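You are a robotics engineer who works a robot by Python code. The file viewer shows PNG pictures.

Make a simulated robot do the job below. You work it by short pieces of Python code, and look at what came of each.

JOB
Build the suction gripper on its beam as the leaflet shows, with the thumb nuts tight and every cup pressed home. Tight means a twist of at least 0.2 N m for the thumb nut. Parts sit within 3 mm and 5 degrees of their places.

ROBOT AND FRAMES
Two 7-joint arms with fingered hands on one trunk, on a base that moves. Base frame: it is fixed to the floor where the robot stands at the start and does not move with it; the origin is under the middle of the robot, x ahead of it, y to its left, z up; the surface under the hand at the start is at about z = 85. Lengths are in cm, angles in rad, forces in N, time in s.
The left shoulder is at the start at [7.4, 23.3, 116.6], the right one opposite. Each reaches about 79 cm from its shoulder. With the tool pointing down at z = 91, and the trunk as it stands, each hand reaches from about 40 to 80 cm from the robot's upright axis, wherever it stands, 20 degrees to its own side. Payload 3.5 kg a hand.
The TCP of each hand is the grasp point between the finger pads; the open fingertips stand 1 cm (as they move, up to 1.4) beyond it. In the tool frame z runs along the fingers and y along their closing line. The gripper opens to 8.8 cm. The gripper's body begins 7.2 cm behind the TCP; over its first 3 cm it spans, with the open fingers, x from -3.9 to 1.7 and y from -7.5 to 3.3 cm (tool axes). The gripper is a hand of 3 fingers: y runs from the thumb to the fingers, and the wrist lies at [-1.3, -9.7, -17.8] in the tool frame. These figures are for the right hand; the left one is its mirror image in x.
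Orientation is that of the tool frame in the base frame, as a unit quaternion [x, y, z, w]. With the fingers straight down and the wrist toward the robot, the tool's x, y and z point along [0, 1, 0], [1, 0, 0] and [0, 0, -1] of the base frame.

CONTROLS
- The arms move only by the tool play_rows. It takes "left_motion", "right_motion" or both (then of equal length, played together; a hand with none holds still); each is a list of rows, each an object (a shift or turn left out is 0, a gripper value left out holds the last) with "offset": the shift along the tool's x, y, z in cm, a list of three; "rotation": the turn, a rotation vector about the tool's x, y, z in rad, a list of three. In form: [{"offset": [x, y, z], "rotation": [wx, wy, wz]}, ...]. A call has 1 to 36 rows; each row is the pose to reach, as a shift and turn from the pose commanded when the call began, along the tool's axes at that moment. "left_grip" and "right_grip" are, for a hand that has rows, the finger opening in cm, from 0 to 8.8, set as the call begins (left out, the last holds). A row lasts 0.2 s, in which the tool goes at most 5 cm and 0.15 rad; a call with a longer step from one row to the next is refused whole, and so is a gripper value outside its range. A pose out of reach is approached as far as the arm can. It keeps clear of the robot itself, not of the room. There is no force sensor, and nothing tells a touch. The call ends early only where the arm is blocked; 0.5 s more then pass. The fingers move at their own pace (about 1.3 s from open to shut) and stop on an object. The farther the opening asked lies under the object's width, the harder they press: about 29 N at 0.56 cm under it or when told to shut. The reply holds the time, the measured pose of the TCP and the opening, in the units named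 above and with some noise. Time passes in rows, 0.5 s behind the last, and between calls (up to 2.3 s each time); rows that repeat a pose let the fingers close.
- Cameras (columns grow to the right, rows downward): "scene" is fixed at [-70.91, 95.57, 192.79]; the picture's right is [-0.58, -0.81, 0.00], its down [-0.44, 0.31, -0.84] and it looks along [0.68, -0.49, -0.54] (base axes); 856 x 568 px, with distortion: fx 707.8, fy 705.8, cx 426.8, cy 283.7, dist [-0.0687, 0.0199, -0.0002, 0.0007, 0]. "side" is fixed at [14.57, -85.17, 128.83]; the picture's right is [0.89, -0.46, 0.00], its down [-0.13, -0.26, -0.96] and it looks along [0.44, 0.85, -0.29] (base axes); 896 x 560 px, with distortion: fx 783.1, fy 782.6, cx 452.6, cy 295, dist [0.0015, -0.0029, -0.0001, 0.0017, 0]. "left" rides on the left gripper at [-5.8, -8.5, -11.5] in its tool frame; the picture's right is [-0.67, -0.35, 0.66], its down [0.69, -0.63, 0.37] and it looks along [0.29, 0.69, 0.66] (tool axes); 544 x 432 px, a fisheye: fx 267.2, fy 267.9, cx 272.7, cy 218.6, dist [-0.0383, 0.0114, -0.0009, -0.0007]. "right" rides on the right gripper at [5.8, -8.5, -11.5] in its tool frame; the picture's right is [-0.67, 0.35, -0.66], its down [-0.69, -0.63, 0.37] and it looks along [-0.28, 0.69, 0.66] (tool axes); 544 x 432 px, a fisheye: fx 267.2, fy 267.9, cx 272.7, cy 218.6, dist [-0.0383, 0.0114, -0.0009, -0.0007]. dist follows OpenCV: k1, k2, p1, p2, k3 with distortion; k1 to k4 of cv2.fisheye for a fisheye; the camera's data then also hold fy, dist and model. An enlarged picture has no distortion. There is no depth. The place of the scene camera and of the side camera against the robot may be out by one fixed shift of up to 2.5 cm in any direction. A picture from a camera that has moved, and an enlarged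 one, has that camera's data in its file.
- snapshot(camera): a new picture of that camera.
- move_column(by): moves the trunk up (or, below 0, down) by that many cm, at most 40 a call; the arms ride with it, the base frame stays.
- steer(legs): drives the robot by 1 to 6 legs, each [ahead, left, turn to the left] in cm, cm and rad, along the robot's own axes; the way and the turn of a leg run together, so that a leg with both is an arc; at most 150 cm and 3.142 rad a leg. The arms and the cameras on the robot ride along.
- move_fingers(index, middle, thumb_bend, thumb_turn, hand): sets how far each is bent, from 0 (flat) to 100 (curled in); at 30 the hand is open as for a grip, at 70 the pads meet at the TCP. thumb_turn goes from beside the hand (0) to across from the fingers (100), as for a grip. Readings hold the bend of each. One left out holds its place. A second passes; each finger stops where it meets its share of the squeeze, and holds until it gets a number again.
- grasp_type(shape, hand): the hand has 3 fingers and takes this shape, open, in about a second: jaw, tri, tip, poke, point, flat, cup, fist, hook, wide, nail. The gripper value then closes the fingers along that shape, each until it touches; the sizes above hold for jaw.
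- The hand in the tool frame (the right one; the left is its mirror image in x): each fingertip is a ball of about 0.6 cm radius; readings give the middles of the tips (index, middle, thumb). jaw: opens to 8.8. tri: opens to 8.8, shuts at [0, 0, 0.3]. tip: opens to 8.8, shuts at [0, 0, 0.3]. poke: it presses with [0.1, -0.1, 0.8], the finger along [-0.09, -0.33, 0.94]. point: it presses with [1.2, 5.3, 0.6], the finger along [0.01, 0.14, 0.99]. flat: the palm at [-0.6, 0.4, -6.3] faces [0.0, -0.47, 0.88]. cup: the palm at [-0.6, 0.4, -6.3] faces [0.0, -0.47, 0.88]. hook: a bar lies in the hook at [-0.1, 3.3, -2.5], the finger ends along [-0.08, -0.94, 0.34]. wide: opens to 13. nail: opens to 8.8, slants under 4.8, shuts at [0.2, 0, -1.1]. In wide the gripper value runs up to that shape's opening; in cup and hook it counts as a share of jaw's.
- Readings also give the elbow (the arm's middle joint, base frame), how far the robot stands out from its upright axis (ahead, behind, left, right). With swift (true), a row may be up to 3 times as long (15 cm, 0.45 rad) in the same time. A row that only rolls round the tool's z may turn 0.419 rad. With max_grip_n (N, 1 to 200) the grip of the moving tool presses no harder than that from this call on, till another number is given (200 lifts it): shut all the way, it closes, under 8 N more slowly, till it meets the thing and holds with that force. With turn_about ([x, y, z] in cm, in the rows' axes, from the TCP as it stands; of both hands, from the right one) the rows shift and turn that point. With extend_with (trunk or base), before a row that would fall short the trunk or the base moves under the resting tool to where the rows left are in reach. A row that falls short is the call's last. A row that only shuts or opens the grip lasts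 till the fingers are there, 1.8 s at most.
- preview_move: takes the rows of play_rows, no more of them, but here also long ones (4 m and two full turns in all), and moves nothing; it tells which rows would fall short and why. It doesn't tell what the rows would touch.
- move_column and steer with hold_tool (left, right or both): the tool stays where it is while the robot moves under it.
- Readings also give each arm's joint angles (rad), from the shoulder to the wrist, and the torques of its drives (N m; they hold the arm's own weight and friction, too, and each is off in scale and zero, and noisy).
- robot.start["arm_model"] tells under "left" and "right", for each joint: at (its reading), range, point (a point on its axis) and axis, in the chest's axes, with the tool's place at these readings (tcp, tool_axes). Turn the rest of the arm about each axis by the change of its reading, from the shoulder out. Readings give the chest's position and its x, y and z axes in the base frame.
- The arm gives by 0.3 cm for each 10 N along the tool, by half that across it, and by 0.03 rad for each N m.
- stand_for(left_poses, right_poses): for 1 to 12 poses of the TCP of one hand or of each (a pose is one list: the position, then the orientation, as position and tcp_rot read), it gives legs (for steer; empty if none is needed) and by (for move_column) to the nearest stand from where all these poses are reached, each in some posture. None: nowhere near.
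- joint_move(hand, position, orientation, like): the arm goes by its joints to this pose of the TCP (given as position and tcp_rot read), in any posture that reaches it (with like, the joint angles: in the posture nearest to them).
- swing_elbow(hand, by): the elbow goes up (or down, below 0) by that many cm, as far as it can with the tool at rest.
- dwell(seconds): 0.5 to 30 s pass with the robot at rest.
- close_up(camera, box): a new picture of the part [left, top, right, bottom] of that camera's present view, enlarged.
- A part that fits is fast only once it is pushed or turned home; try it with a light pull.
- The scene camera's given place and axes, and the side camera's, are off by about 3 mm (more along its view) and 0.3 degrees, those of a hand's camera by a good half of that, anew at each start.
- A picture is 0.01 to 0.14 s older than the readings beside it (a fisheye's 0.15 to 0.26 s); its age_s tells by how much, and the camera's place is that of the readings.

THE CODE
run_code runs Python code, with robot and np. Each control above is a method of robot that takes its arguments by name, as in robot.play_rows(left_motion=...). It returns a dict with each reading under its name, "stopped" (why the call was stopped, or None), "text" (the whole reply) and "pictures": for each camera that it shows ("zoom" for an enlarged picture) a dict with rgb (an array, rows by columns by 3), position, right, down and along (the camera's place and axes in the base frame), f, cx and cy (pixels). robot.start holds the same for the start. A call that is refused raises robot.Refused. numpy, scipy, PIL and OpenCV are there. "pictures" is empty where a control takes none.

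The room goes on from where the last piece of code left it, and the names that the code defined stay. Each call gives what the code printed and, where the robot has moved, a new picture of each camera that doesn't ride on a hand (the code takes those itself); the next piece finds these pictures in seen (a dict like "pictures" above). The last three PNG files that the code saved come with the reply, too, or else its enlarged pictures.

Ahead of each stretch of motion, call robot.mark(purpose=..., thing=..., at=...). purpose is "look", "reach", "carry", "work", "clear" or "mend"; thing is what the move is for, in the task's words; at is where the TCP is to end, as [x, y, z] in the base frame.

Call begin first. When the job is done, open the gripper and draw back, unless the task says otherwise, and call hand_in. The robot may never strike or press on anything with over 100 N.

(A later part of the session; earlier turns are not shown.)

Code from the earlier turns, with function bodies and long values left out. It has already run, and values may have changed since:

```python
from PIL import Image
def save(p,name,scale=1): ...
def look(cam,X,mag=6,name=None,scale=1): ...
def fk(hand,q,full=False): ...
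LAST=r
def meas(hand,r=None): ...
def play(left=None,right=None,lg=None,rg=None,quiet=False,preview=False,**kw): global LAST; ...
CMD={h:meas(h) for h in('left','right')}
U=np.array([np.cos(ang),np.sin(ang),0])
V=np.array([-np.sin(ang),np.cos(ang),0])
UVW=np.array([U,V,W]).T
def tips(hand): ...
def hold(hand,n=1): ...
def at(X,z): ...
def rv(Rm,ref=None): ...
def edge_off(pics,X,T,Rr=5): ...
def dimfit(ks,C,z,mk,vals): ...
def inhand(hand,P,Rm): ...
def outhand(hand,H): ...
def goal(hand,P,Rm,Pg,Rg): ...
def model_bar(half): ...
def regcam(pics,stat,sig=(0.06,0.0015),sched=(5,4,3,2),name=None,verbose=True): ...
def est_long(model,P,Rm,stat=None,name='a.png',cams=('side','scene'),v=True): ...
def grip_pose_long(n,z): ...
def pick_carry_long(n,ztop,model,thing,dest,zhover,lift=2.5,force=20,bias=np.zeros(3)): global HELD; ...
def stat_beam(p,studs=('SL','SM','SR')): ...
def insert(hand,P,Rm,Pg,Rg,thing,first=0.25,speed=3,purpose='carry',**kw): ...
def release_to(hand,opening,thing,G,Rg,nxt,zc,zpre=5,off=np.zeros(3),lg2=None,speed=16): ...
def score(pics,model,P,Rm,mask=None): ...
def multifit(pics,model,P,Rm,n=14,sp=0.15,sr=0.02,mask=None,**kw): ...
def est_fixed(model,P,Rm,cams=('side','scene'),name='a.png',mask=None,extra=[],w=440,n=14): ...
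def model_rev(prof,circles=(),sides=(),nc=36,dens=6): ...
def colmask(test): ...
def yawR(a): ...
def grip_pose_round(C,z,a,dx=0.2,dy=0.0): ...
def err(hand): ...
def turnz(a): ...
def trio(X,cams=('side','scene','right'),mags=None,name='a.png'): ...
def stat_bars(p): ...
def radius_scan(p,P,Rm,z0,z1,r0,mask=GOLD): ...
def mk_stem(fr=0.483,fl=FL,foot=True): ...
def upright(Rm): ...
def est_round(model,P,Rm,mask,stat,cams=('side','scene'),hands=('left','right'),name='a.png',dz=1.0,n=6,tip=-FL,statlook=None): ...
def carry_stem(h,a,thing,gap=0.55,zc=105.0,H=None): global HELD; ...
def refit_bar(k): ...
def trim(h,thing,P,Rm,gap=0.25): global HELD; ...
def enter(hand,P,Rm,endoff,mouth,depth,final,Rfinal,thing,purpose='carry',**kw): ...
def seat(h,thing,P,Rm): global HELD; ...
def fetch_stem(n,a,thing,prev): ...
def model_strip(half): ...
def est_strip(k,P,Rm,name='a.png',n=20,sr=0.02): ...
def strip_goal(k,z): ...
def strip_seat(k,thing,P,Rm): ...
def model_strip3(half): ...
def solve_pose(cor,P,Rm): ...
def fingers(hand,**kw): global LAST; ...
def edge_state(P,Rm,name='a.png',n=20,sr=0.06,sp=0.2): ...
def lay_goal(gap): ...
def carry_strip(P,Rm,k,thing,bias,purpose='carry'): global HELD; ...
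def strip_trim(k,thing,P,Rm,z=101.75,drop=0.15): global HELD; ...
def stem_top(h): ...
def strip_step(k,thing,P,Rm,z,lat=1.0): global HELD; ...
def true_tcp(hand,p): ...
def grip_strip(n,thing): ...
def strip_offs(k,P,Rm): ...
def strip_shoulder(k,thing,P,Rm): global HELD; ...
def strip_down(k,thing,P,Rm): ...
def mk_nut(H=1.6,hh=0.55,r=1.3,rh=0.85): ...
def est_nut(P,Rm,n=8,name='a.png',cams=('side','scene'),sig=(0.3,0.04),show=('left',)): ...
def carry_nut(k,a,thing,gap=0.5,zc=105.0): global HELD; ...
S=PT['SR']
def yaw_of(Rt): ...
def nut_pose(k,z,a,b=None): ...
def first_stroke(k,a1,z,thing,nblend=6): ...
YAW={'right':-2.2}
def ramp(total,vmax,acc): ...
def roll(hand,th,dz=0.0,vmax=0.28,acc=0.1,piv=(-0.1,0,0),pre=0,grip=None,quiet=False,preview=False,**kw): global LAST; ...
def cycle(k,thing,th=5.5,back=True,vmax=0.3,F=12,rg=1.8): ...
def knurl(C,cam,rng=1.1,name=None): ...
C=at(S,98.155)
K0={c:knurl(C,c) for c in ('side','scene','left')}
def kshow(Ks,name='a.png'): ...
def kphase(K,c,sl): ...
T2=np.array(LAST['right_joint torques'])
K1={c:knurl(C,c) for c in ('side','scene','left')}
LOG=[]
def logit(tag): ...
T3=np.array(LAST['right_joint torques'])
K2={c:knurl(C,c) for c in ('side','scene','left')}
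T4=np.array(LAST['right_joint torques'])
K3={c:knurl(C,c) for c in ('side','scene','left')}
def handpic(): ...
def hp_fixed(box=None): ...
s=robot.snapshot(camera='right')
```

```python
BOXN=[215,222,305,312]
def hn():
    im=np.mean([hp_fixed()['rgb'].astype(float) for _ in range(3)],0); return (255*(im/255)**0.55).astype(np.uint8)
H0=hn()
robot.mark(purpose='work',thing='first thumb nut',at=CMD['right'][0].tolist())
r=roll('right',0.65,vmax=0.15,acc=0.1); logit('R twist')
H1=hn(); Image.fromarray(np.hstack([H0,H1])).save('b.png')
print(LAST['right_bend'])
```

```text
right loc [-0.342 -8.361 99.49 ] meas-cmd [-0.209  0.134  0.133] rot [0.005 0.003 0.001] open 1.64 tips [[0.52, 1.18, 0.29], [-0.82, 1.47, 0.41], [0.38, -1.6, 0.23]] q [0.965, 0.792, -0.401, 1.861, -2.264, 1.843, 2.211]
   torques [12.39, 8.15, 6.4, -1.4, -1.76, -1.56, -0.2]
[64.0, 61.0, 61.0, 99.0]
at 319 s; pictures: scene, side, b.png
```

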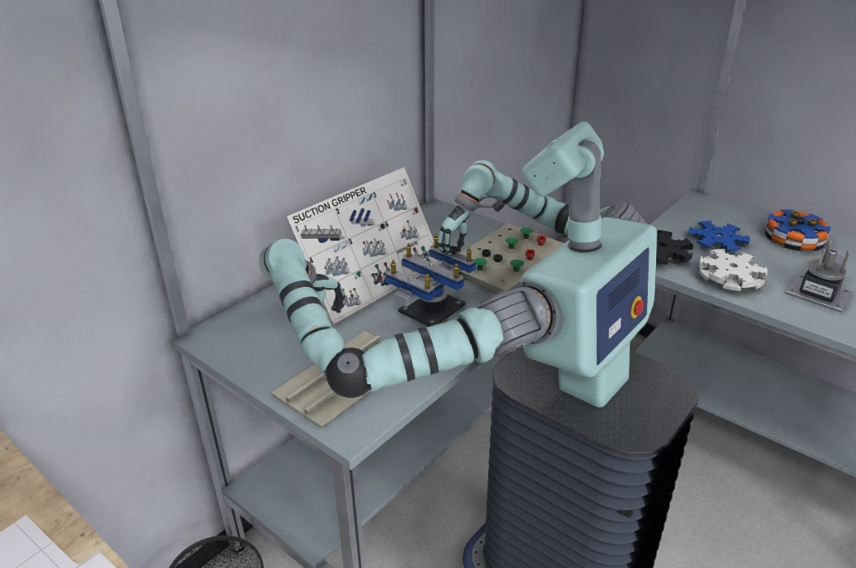

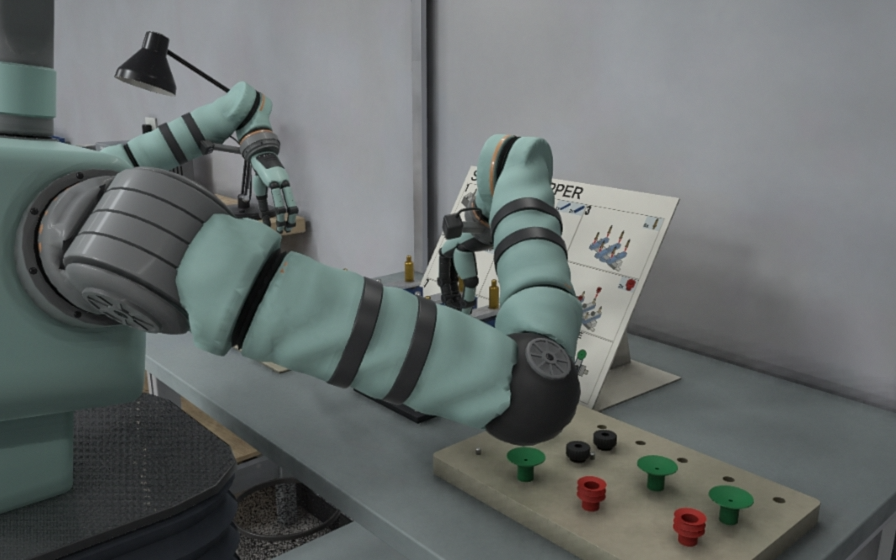

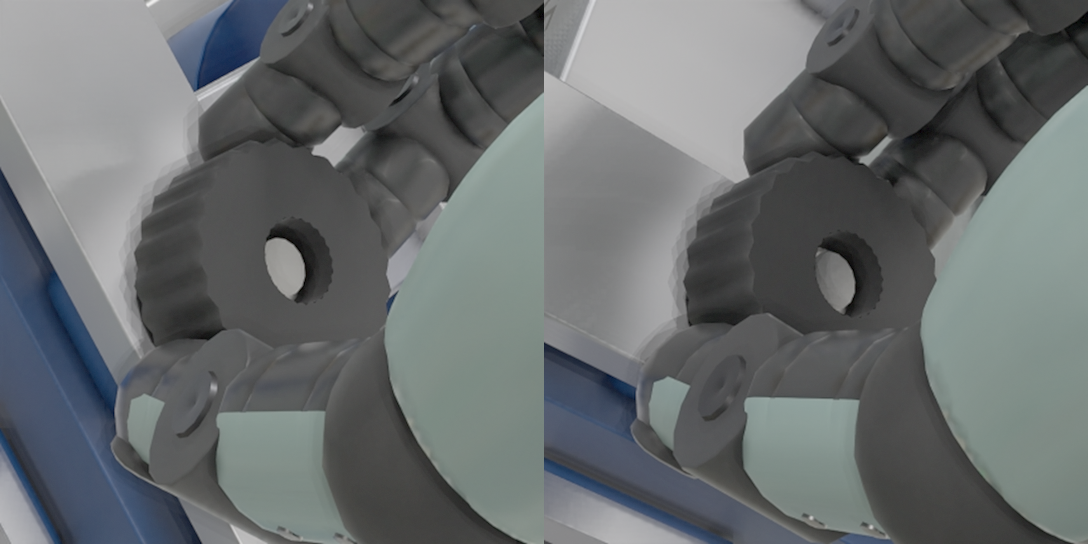

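```python
def jac(hand,q):
    p_,t_,pts,axs=fk(hand,np.array(q),True)
    return np.hstack([np.cross(axs,p_-pts)/100@t_,axs@t_])   # rows: joints; cols: force, torque in tool axes
SIG=np.array([0.35,0.35,0.3,0.25,0.08,0.08,0.03])
def wrench(q,dT,hand='right',prior=(30,30,30,0.15,0.15,2)):
    J=jac(hand,q)/SIG[:,None]; H=J.T@J+np.diag(1/np.array(prior)**2.); w=np.linalg.solve(H,J.T@(dT/SIG))
    return w,np.sqrt(np.diag(np.linalg.inv(H))),dT-jac(hand,q)@w
ref=np.mean([[11.28,4.94,4.32,-0.09,-0.17,-0.28,-0.05],[10.78,5.48,4.88,-0.06,-0.28,-0.41,-0.05],[11.74,5.39,4.72,-0.04,-0.24,-0.33,-0.05]],0)
print(*wrench(LAST['right_joint angles'],np.array(LAST['right_joint torques'])-ref),sep='\n')
trio(at(S,99.5),cams=('scene','left','right'))
```

```text
[-7.155 -1.85  -1.995 -0.049 -0.136  0.179]
[0.686 0.767 0.654 0.13  0.119 0.079]
[-0.134  0.561 -0.227  0.324  0.024 -0.066  0.004]
at 319 s; pictures: a.png
```

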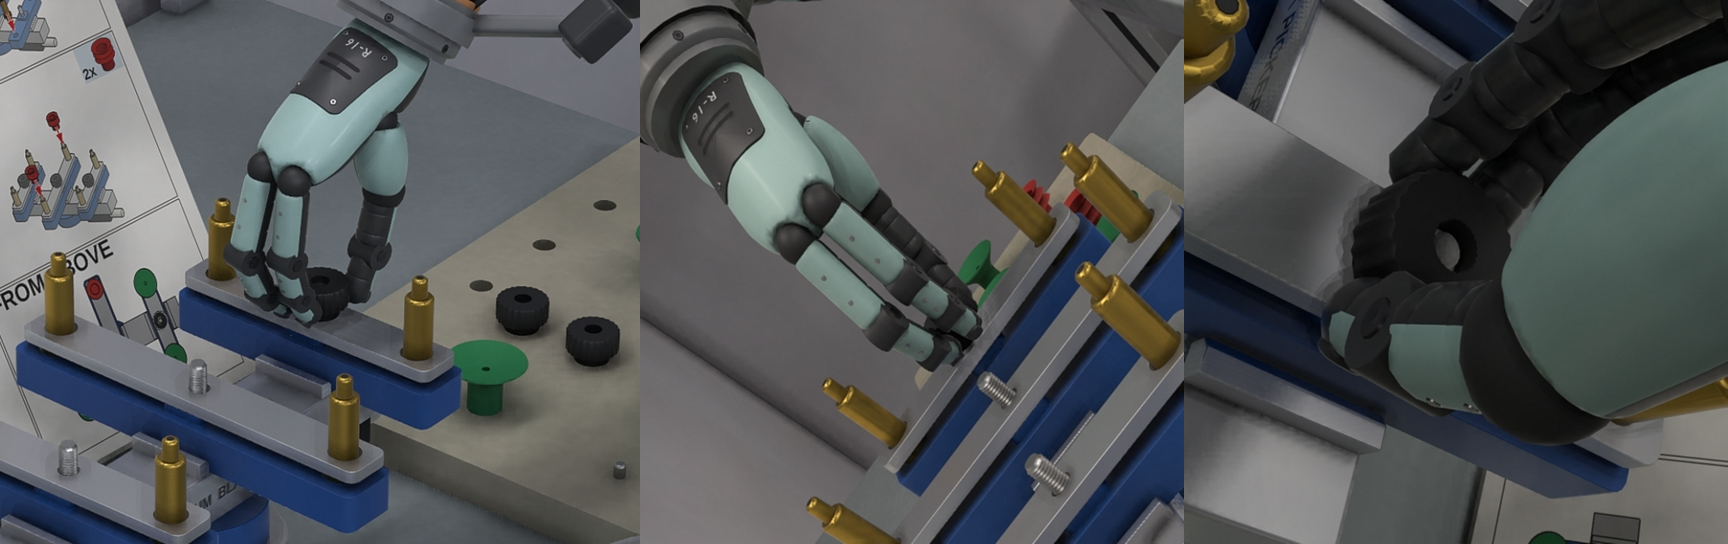

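```python
TL=np.array(LAST['right_joint torques'])
robot.mark(purpose='work',thing='first thumb nut',at=CMD['right'][0].tolist())
play(right=hold('right'),rg=3.4); logit('R free')
print(LAST['right_joint torques']); print(*wrench(LAST['right_joint angles'],TL-np.array(LAST['right_joint torques'])),sep='\n')
print(YAW)
r=roll('right',-3.0,vmax=0.3); logit('R free')
P,Rm=est_nut(at(S,98.15),UVW,n=4)
K4={c:knurl(C,c) for c in ('side','scene','left')}; kshow([K4],'b.png')
```

```text
right loc [-0.017 -8.54  99.44 ] meas-cmd [ 0.116 -0.045  0.083] rot [ 0.002 -0.001 -0.001] open 3.56 tips [[0.54, 2.37, 0.31], [-0.8, 2.28, 0.23], [0.13, -2.54, 0.16]] q [0.967, 0.794, -0.401, 1.861, -2.267, 1.843, 2.211]
[11.53, 5.79, 4.64, 0.74, 0.08, -0.1, 0.03]
[-9.408 -0.738 -0.54  -0.036 -0.024  0.082]
[0.686 0.767 0.654 0.13  0.119 0.079]
[-0.123  0.102  0.025  0.07   0.009 -0.019  0.001]
{'right': -4.960000000000001}
right loc [ 0.133 -8.559 99.5  ] meas-cmd [ 0.076 -0.001  0.143] rot [0.    0.006 0.003] open 3.43 tips [[0.48, 2.29, 0.33], [-0.91, 2.31, 0.28], [0.05, -2.41, 0.35]] q [1.984, 0.632, -1.765, 1.471, -2.117, 2.395, -0.977]
   torques [13.42, 3.74, 4.63, -2.81, -0.12, 0.05, 0.01]
  fit inliers [('side', 47, 115), ('scene', 95, 109)] sd [0.017 0.021 0.011 0.014 0.011 0.04 ]
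 nut [-0.019 -8.472 98.131] tilt [ 0.026 -0.021]
at 323 s; pictures: scene, side, a.png, b.png
```

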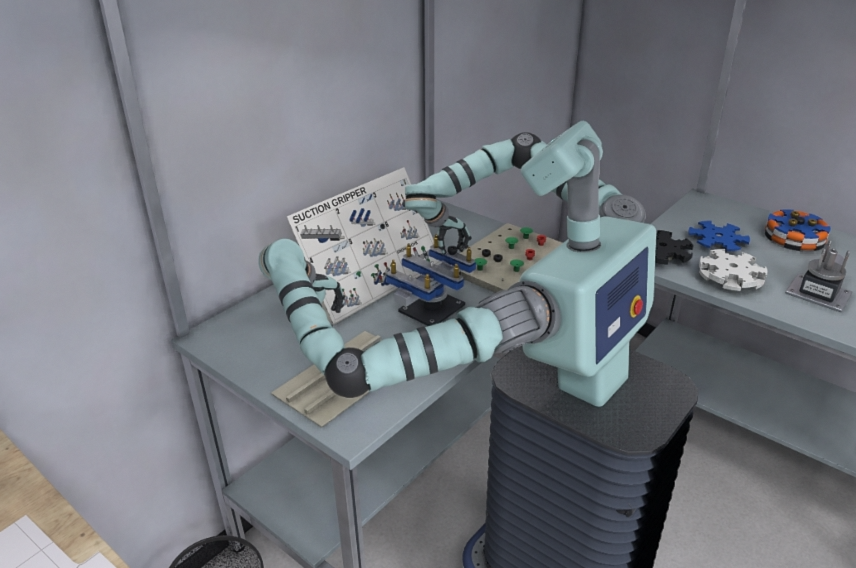

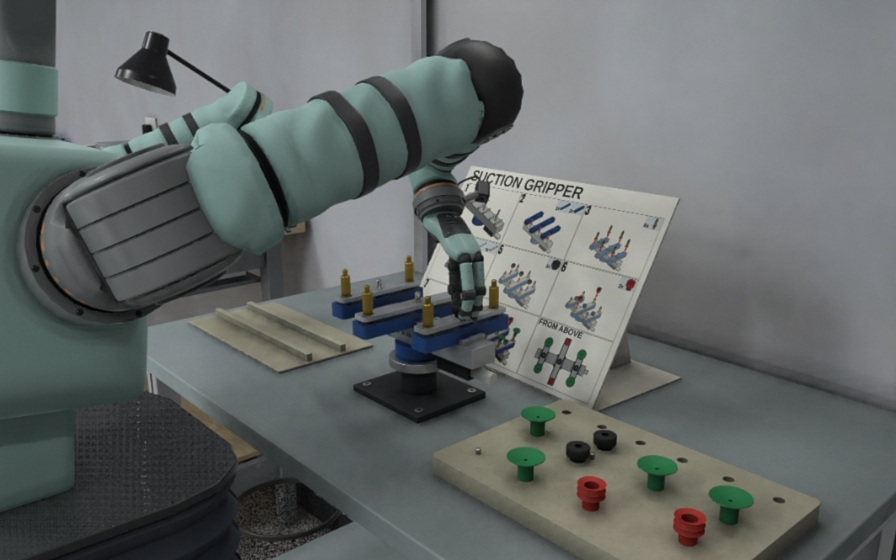

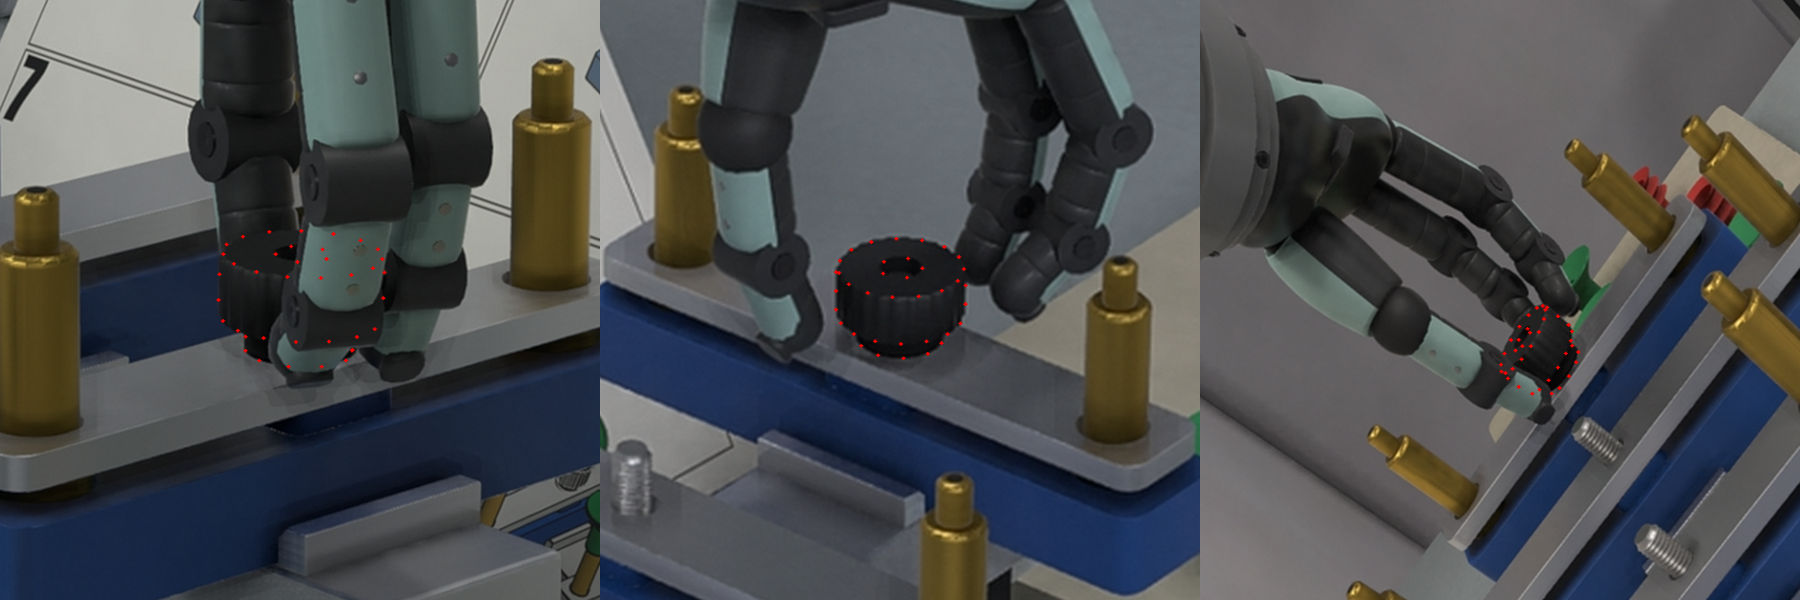

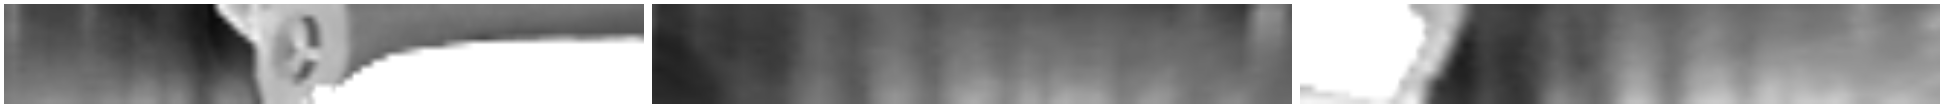

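```python
TF=np.array(LAST['right_joint torques'])
Ks=[K4]
def kread(tag):
    K={c:knurl(C,c) for c in ('side','scene','left')}; Ks.append(K); logit(tag)
    w,sd,res=wrench(LAST['right_joint angles'],np.array(LAST['right_joint torques'])-TF)
    print('  ',tag,'phase',kphase(K,'scene',slice(50,150)),kphase(K,'left',slice(90,190)),'wrench',w,'bend',LAST['right_bend'])
print(kphase(K4,'scene',slice(50,150)),kphase(K4,'left',slice(90,190)))
robot.mark(purpose='work',thing='first thumb nut',at=CMD['right'][0].tolist())
r=roll('right',0.18,vmax=0.1,acc=0.1,pre=1,grip=1.5,max_grip_n=200); kread('t1')
r=roll('right',0.18,vmax=0.1,acc=0.1); kread('t2')
r=roll('right',0.18,vmax=0.1,acc=0.1); kread('t3')
kshow(Ks,'b.png'); trio(at(S,99.5),cams=('side','scene','right'))
```

```text
(np.float64(0.123), np.float64(51.8)) (np.float64(-0.106), np.float64(62.1))
right loc [ 0.197 -8.628 99.37 ] meas-cmd [ 0.149 -0.054  0.013] rot [0.    0.    0.001] open 1.81 tips [[0.51, 1.38, 0.28], [-0.94, 1.64, 0.25], [-0.16, -1.61, 0.16]] q [1.958, 0.627, -1.749, 1.403, -2.08, 2.443, -0.881]
   torques [13.86, 4.37, 5.08, -2.14, 0.5, 0.74, 0.03]
   t1 phase (np.float64(0.116), np.float64(50.4)) (np.float64(0.031), np.float64(45.1)) wrench [-2.565  2.563 -2.575  0.105 -0.039  0.087] bend [63.0, 61.0, 61.0, 100.0]
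right loc [ 0.187 -8.666 99.38 ] meas-cmd [ 0.15  -0.078  0.023] rot [0.003 0.001 0.002] open 1.82 tips [[0.62, 1.29, 0.32], [-0.99, 1.57, 0.33], [-0.23, -1.63, 0.1]] q [1.929, 0.628, -1.723, 1.34, -2.042, 2.482, -0.782]
   torques [14.44, 4.25, 5.6, -2.23, 0.42, 0.61, 0.07]
   t2 phase (np.float64(0.114), np.float64(50.1)) (np.float64(0.072), np.float64(49.5)) wrench [-2.226  1.516 -3.253  0.114 -0.     0.099] bend [63.0, 62.0, 61.0, 100.0]
right loc [ 0.268 -8.791 99.24 ] meas-cmd [ 0.244 -0.191 -0.117] rot [0.    0.    0.011] open 1.83 tips [[0.62, 1.29, 0.32], [-0.87, 1.63, 0.3], [-0.23, -1.63, 0.1]] q [1.895, 0.632, -1.693, 1.285, -2.011, 2.513, -0.674]
   torques [14.41, 3.9, 5.75, -2.54, 0.76, 0.73, 0.1]
   t3 phase (np.float64(0.071), np.float64(42.2)) (np.float64(-0.02), np.float64(41.4)) wrench [-2.855  0.779 -2.929  0.08  -0.152  0.293] bend [64.0, 61.0, 60.0, 100.0]
at 327 s; pictures: scene, side, b.png, a.png
```

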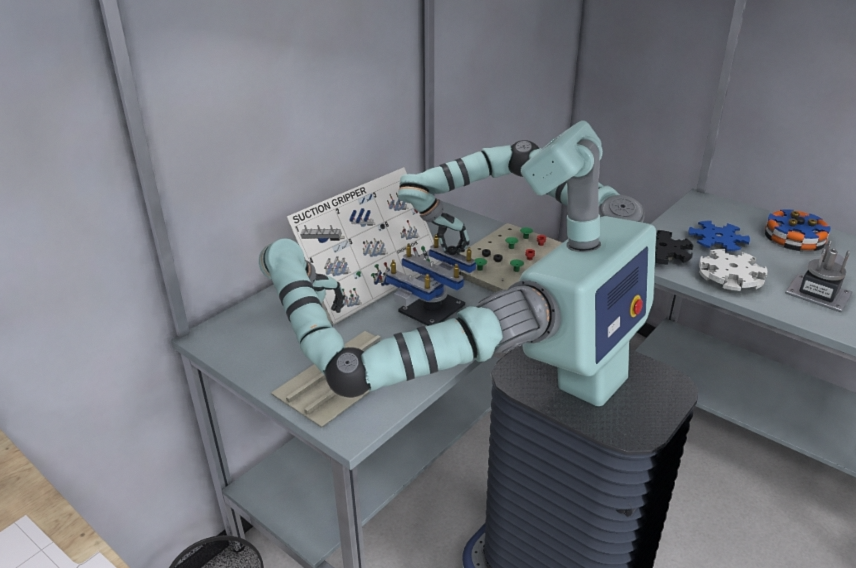

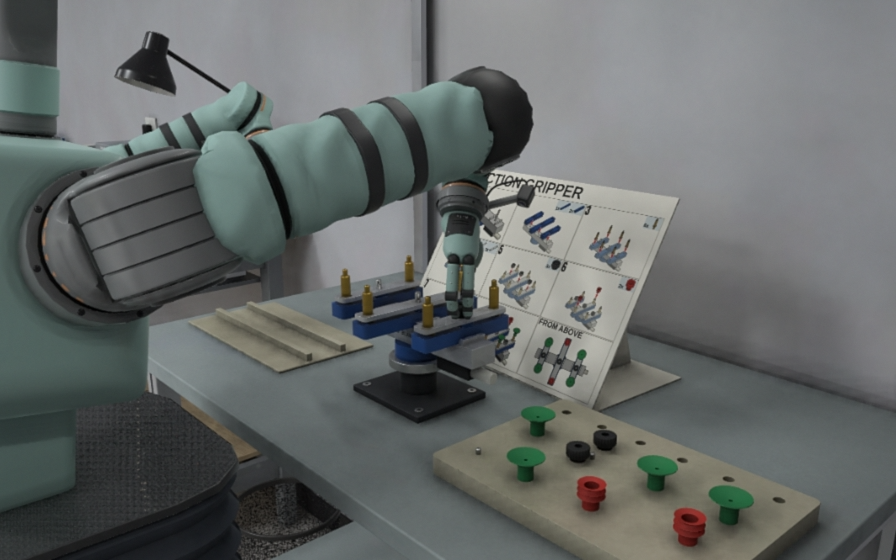

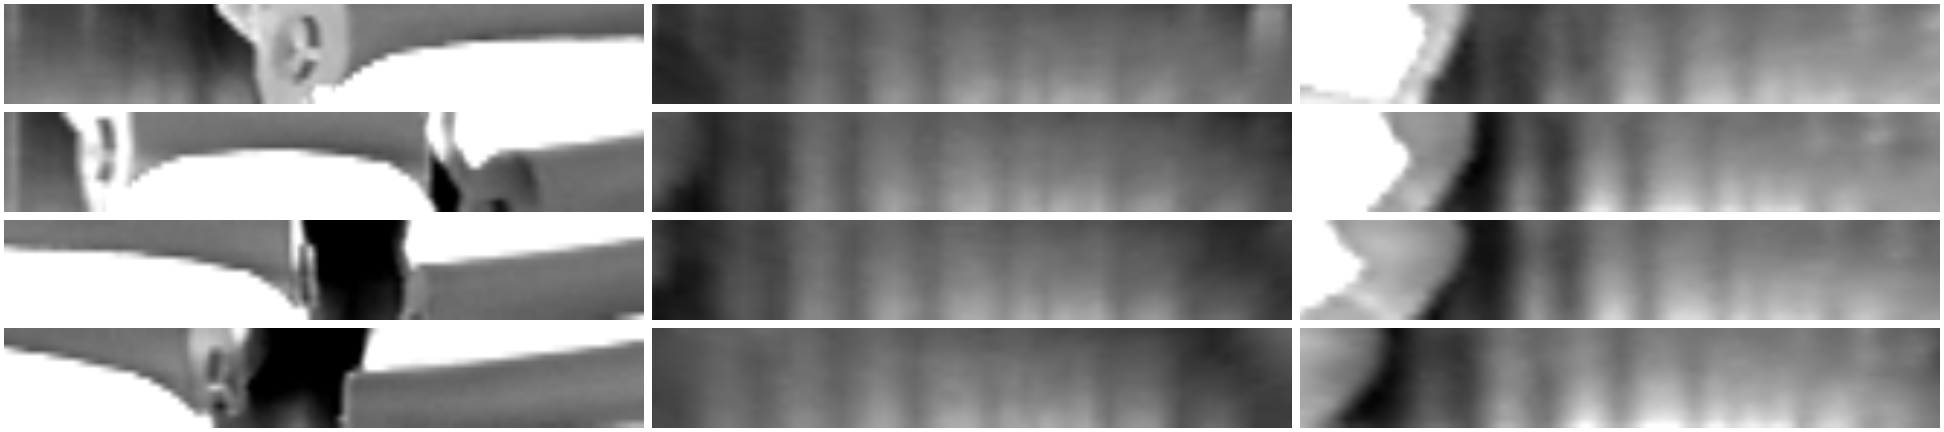

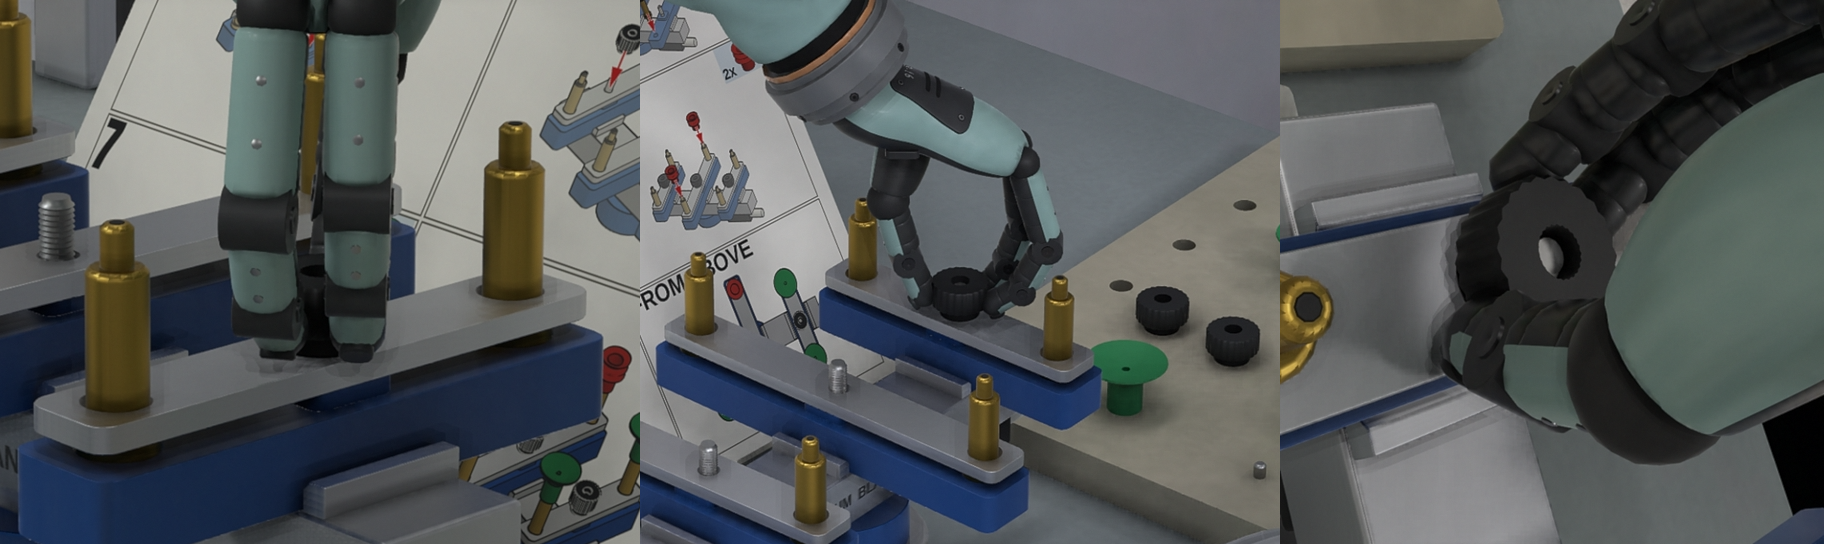

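```python
robot.mark(purpose='work',thing='first thumb nut',at=CMD['right'][0].tolist())
r=roll('right',0.18,vmax=0.1,acc=0.1); kread('t4')
r=roll('right',0.18,vmax=0.1,acc=0.1); kread('t5')
kshow(Ks,'b.png'); trio(at(S,99.5),cams=('side','scene','right'))
```

```text
right loc [ 0.186 -9.256 99.49 ] meas-cmd [ 0.178 -0.646  0.133] rot [ 0.002 -0.001 -0.001] open 1.64 tips [[0.51, 0.98, 0.13], [-0.87, 1.63, 0.3], [0.9, -0.59, -0.08]] q [1.854, 0.66, -1.616, 1.257, -2.002, 2.553, -0.534]
   torques [15.72, -0.34, 7.89, -0.91, 1.93, 0.51, -0.41]
   t4 phase (np.float64(0.081), np.float64(43.7)) (np.float64(0.04), np.float64(50.9)) wrench [-12.285  -2.535  -1.925   0.125  -0.03   -0.049] bend [68.0, 61.0, 63.0, 97.0]
right loc [ 0.176 -9.294 99.3  ] meas-cmd [ 0.185 -0.679 -0.057] rot [-0.001  0.004  0.007] open 1.75 tips [[0.47, 0.9, 0.24], [-0.87, 1.63, 0.3], [0.74, -0.61, 0.05]] q [1.805, 0.679, -1.548, 1.23, -1.974, 2.555, -0.377]
   torques [16.59, -2.16, 8.44, -0.83, 2.24, 0.49, -0.44]
   t5 phase (np.float64(0.084), np.float64(41.1)) (np.float64(0.058), np.float64(32.6)) wrench [-16.296  -2.672  -2.169   0.08    0.066  -0.008] bend [70.0, 61.0, 63.0, 98.0]
at 329 s; pictures: scene, side, b.png, a.png
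```

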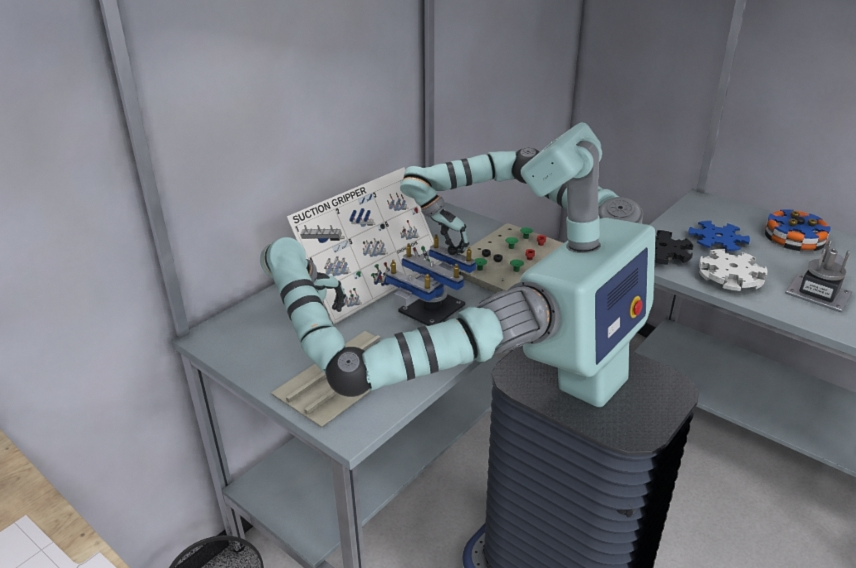

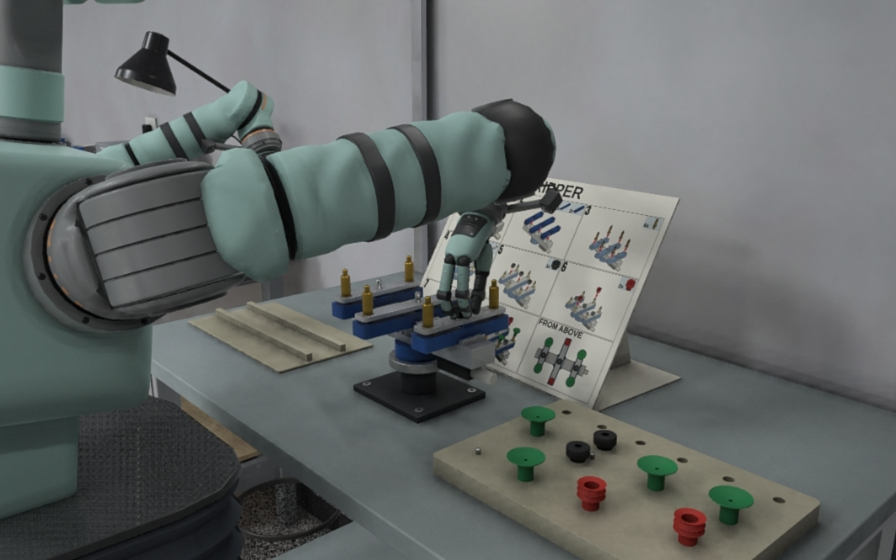

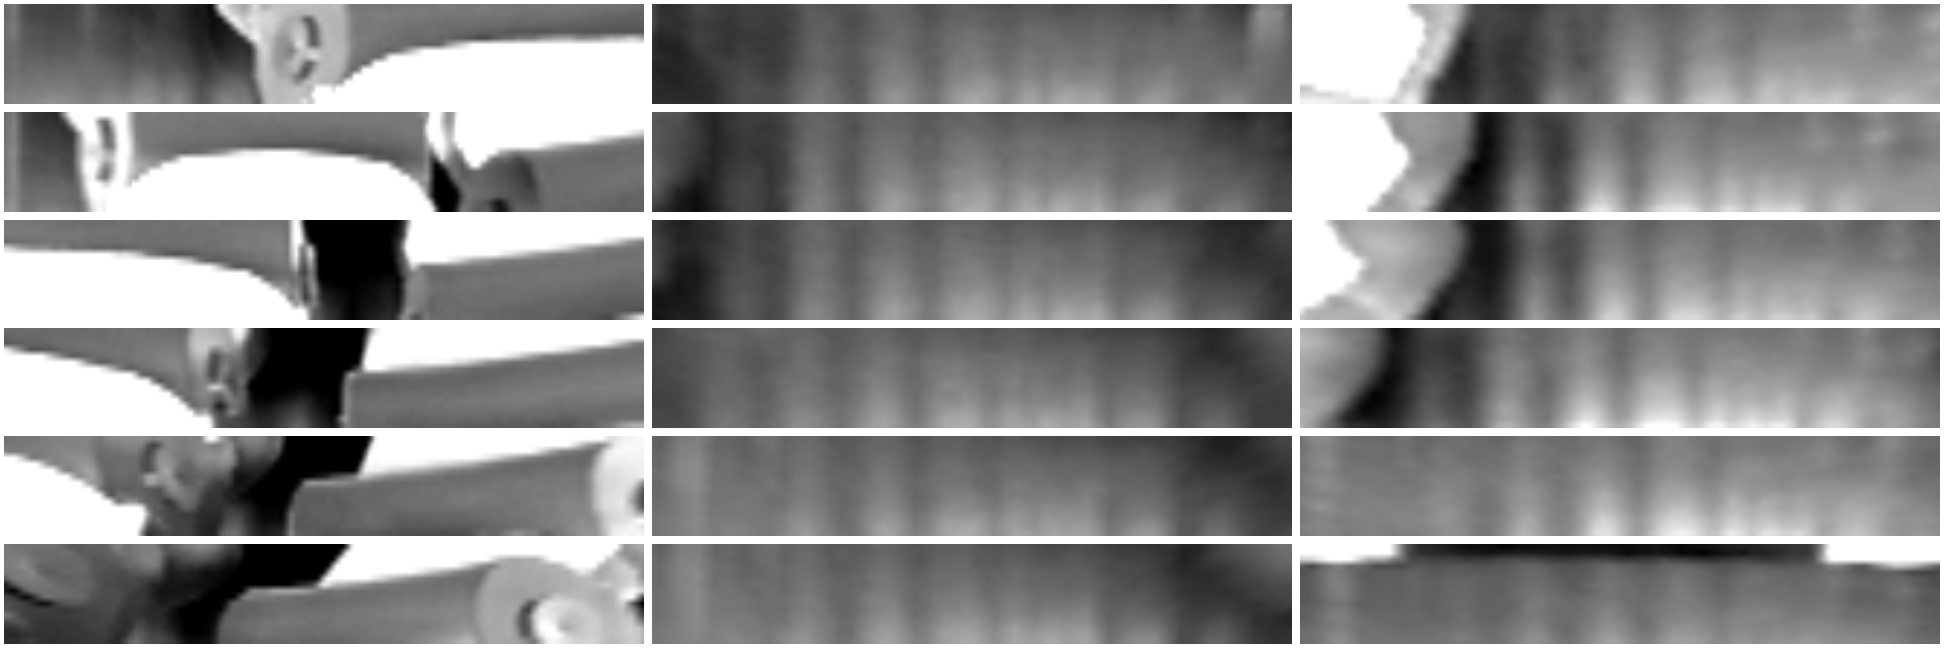

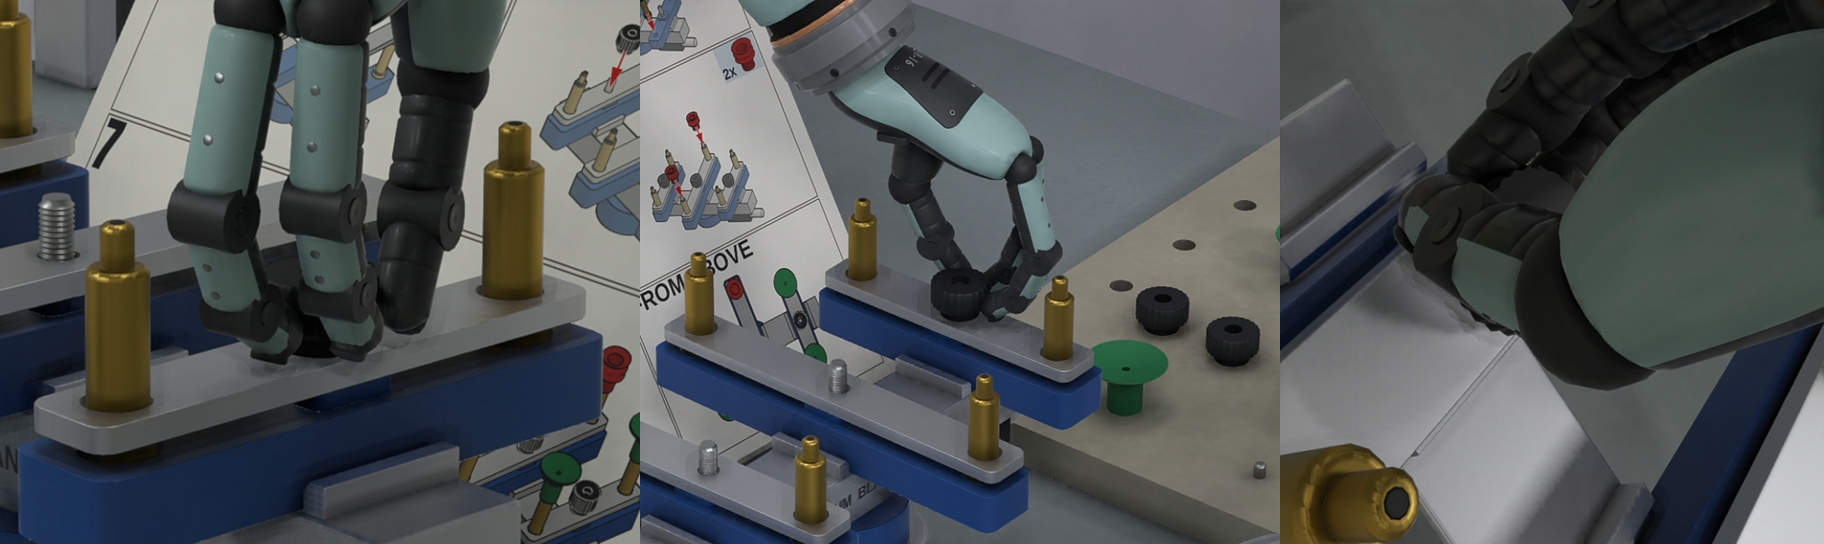

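```python
TL=np.array(LAST['right_joint torques'])
robot.mark(purpose='work',thing='first thumb nut',at=CMD['right'][0].tolist())
play(right=hold('right'),rg=3.4); logit('R free')
print(LAST['right_joint torques']); print(*wrench(LAST['right_joint angles'],TL-np.array(LAST['right_joint torques'])),sep='\n')
r=roll('right',-0.8,vmax=0.25,dz=-0.05); TF=np.array(LAST['right_joint torques']); Ks=[]; kread('free'); print(YAW)
for t,q,T,ch,m,c in LOG: print(t,round(yaw_of(c[1]),2),T)
```

```text
right loc [ 0.144 -8.593 99.35 ] meas-cmd [ 0.153  0.023 -0.007] rot [-0.001  0.004  0.007] open 3.53 tips [[0.47, 2.36, 0.34], [-0.88, 2.34, 0.35], [0.0, -2.37, 0.19]] q [1.805, 0.674, -1.543, 1.229, -1.97, 2.553, -0.372]
[14.91, 3.9, 4.87, -1.97, 0.06, 0.29, 0.05]
[-15.722  -4.307   0.521  -0.065  -0.107   0.116]
[0.637 0.914 0.663 0.14  0.097 0.08 ]
[-0.075 -0.037 -0.043 -0.222  0.009  0.017 -0.006]
right loc [ 0.087 -8.536 99.47 ] meas-cmd [0.035 0.03  0.063] rot [0.003 0.001 0.004] open 3.5 tips [[0.47, 2.36, 0.34], [-1.02, 2.25, 0.28], [0.0, -2.37, 0.19]] q [1.997, 0.635, -1.772, 1.443, -2.063, 2.405, -0.915]
   torques [14.17, 3.56, 4.58, -3.18, -0.02, 0.13, 0.01]
   free phase (np.float64(0.087), np.float64(43.6)) (np.float64(-0.118), np.float64(70.1)) wrench [ 0.  0. -0.  0. -0. -0.] bend [54.0, 55.0, 54.0, 100.0]
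{'right': -2.0600000000000014}
R twist 3.09 [15.23  4.62  4.7  -1.92 -0.05  0.08  0.02]
R twist 2.89 [14.97  4.47  4.8  -1.75 -0.16 -0.09 -0.06]
R twist 1.97 [13.86  6.58  5.66 -0.74 -0.4  -0.57 -0.07]
R twist 1.32 [12.39  8.15  6.4  -1.4  -1.76 -1.56 -0.2 ]
R free 1.32 [11.53  5.79  4.64  0.74  0.08 -0.1   0.03]
R free -1.96 [13.42  3.74  4.63 -2.81 -0.12  0.05  0.01]
t1 -2.14 [13.86  4.37  5.08 -2.14  0.5   0.74  0.03]
t2 -2.32 [14.44  4.25  5.6  -2.23  0.42  0.61  0.07]
t3 -2.5 [14.41  3.9   5.75 -2.54  0.76  0.73  0.1 ]
t4 -2.68 [15.72 -0.34  7.89 -0.91  1.93  0.51 -0.41]
t5 -2.86 [16.59 -2.16  8.44 -0.83  2.24  0.49 -0.44]
R free -2.86 [14.91  3.9   4.87 -1.97  0.06  0.29  0.05]
free -2.06 [14.17  3.56  4.58 -3.18 -0.02  0.13  0.01]
at 332 s; pictures: scene, side, 1056_zoom.png, 1058_zoom.png, 1060_zoom.png
```

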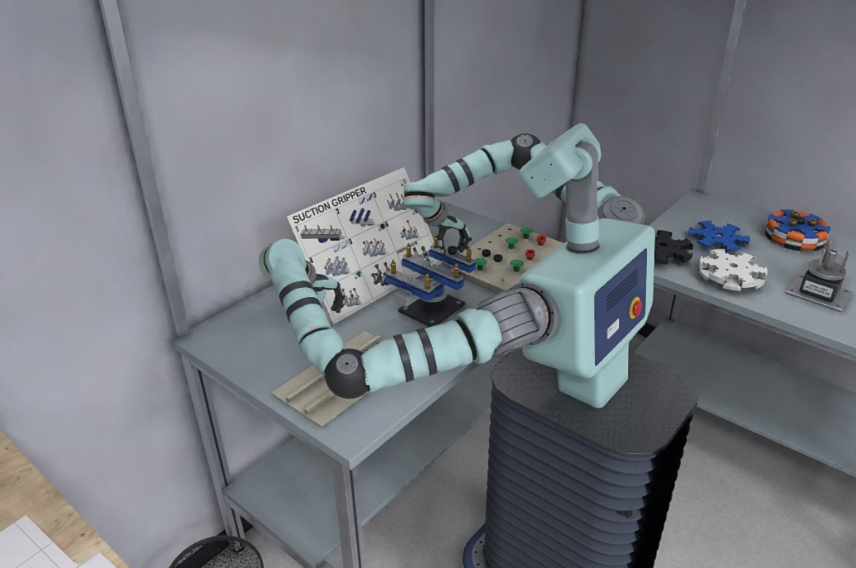

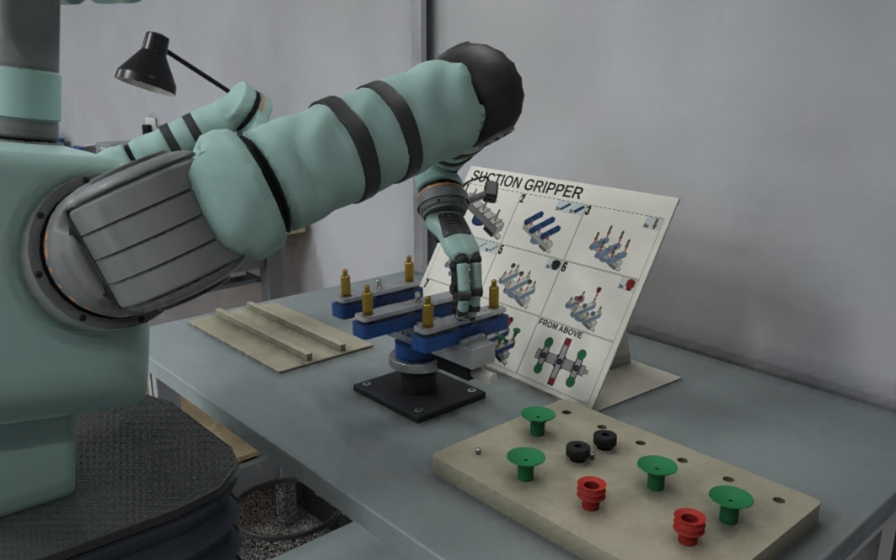

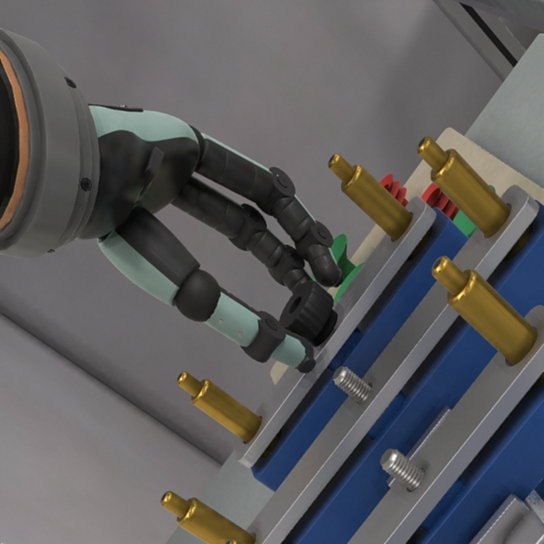

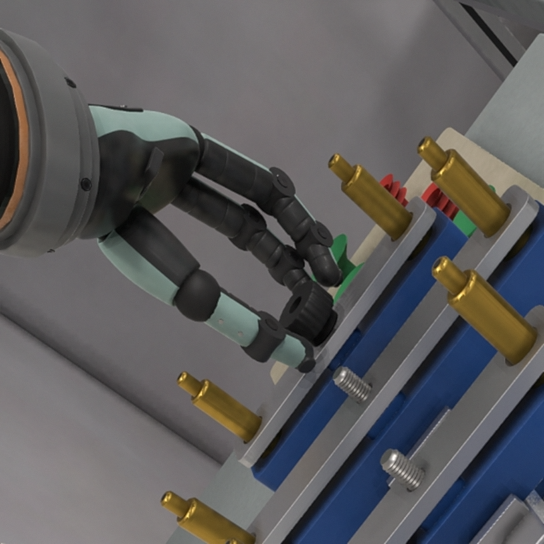

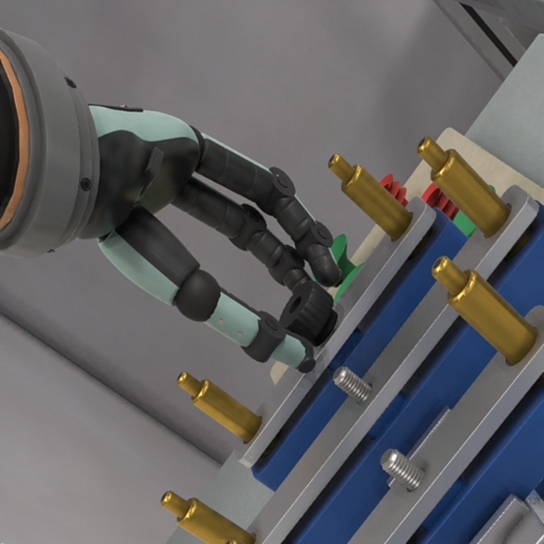

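```python
NC={'R':at(S,0)+(-0.012*U+0.025*V)}
def tw_pose(k,a,x,y,z=99.45,b=(0.06,0.0)):
    Rt=yawR(a); return at(NC[k],z)+Rt@np.array([x,y,0])-b[0]*U-b[1]*V,Rt
FREE=[(yaw_of(c[1]),T) for t,q,T,ch,m,c in LOG if 'free' in t and yaw_of(c[1])<0]
def tfree(a):
    A=np.array([f[0] for f in FREE]);T=np.array([f[1] for f in FREE]); M=np.c_[np.ones(len(A)),A]; co=np.linalg.lstsq(M,T,rcond=None)[0]; t=co[0]+co[1]*a; t[6]=0.02; return t
def kread(tag,k='R'):
    K={c:knurl(C,c) for c in ('side','scene','left')}; Ks.append(K); logit(tag)
    w,sd,res=wrench(LAST['right_joint angles'],np.array(LAST['right_joint torques'])-tfree(yaw_of(CMD['right'][1])),prior=(30,30,30,0.12,0.06,2))
    Pm,Rt=meas('right'); r=Rt.T@(at(NC[k],Pm[2])-Pm)
    print('  ',tag,'phase',*kphase(K,'scene',slice(50,150)),'wrench',w,'twist',round(w[5]-(r[0]*w[1]-r[1]*w[0])/100,3),'+-',round(sd[5],3),'nut in hand',r[:2],'bend',LAST['right_bend'])
a=-2.06
robot.mark(purpose='work',thing='first thumb nut',at=CMD['right'][0].tolist())
play(right=[tw_pose('R',a,-0.15,0)]*3,rg=1.0,max_grip_n=200); print(LAST['right_joint torques']); kread('grip')
play(right=[tw_pose('R',a-0.1*i,-0.15,0.6*min(1,i/2)) for i in range(1,5)]); print(LAST['right_joint torques']); kread('t')
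kshow(Ks,'b.png'); trio(at(S,99.5),cams=('side','scene','right'))
```

```text
right loc [-0.131 -8.344 99.44 ] meas-cmd [ 0.073  0.059 -0.01 ] rot [0.003 0.003 0.004] open 1.8 tips [[0.53, 1.55, 0.33], [-0.83, 1.27, 0.2], [-0.15, -1.46, 0.23]] q [1.998, 0.634, -1.77, 1.45, -2.059, 2.409, -0.908]
[14.35, 4.98, 4.82, -3.14, -0.34, -0.07, 0.07]
   grip phase 0.083 63.7 wrench [ 1.519  0.55  -1.423  0.091 -0.008 -0.015] twist -0.015 +- 0.053 nut in hand [0.166 0.058] bend [61.0, 65.0, 61.0, 100.0]
right loc [-0.49  -8.332 99.5  ] meas-cmd [0.142 0.403 0.05 ] rot [-0.001  0.003  0.009] open 1.39 tips [[0.67, 1.29, 0.26], [-0.98, 0.89, 0.1], [-0.4, -1.58, 0.27]] q [1.899, 0.648, -1.674, 1.339, -2.03, 2.522, -0.677]
[12.88, 7.1, 2.13, -2.93, -0.6, 0.77, 0.27]
   t phase 0.086 48.7 wrench [ 6.24   8.328 -0.691 -0.02  -0.045  0.017] twist -0.035 +- 0.057 nut in hand [ 0.414 -0.279] bend [64.0, 70.0, 60.0, 100.0]
at 335 s; pictures: scene, side, b.png, a.png
```

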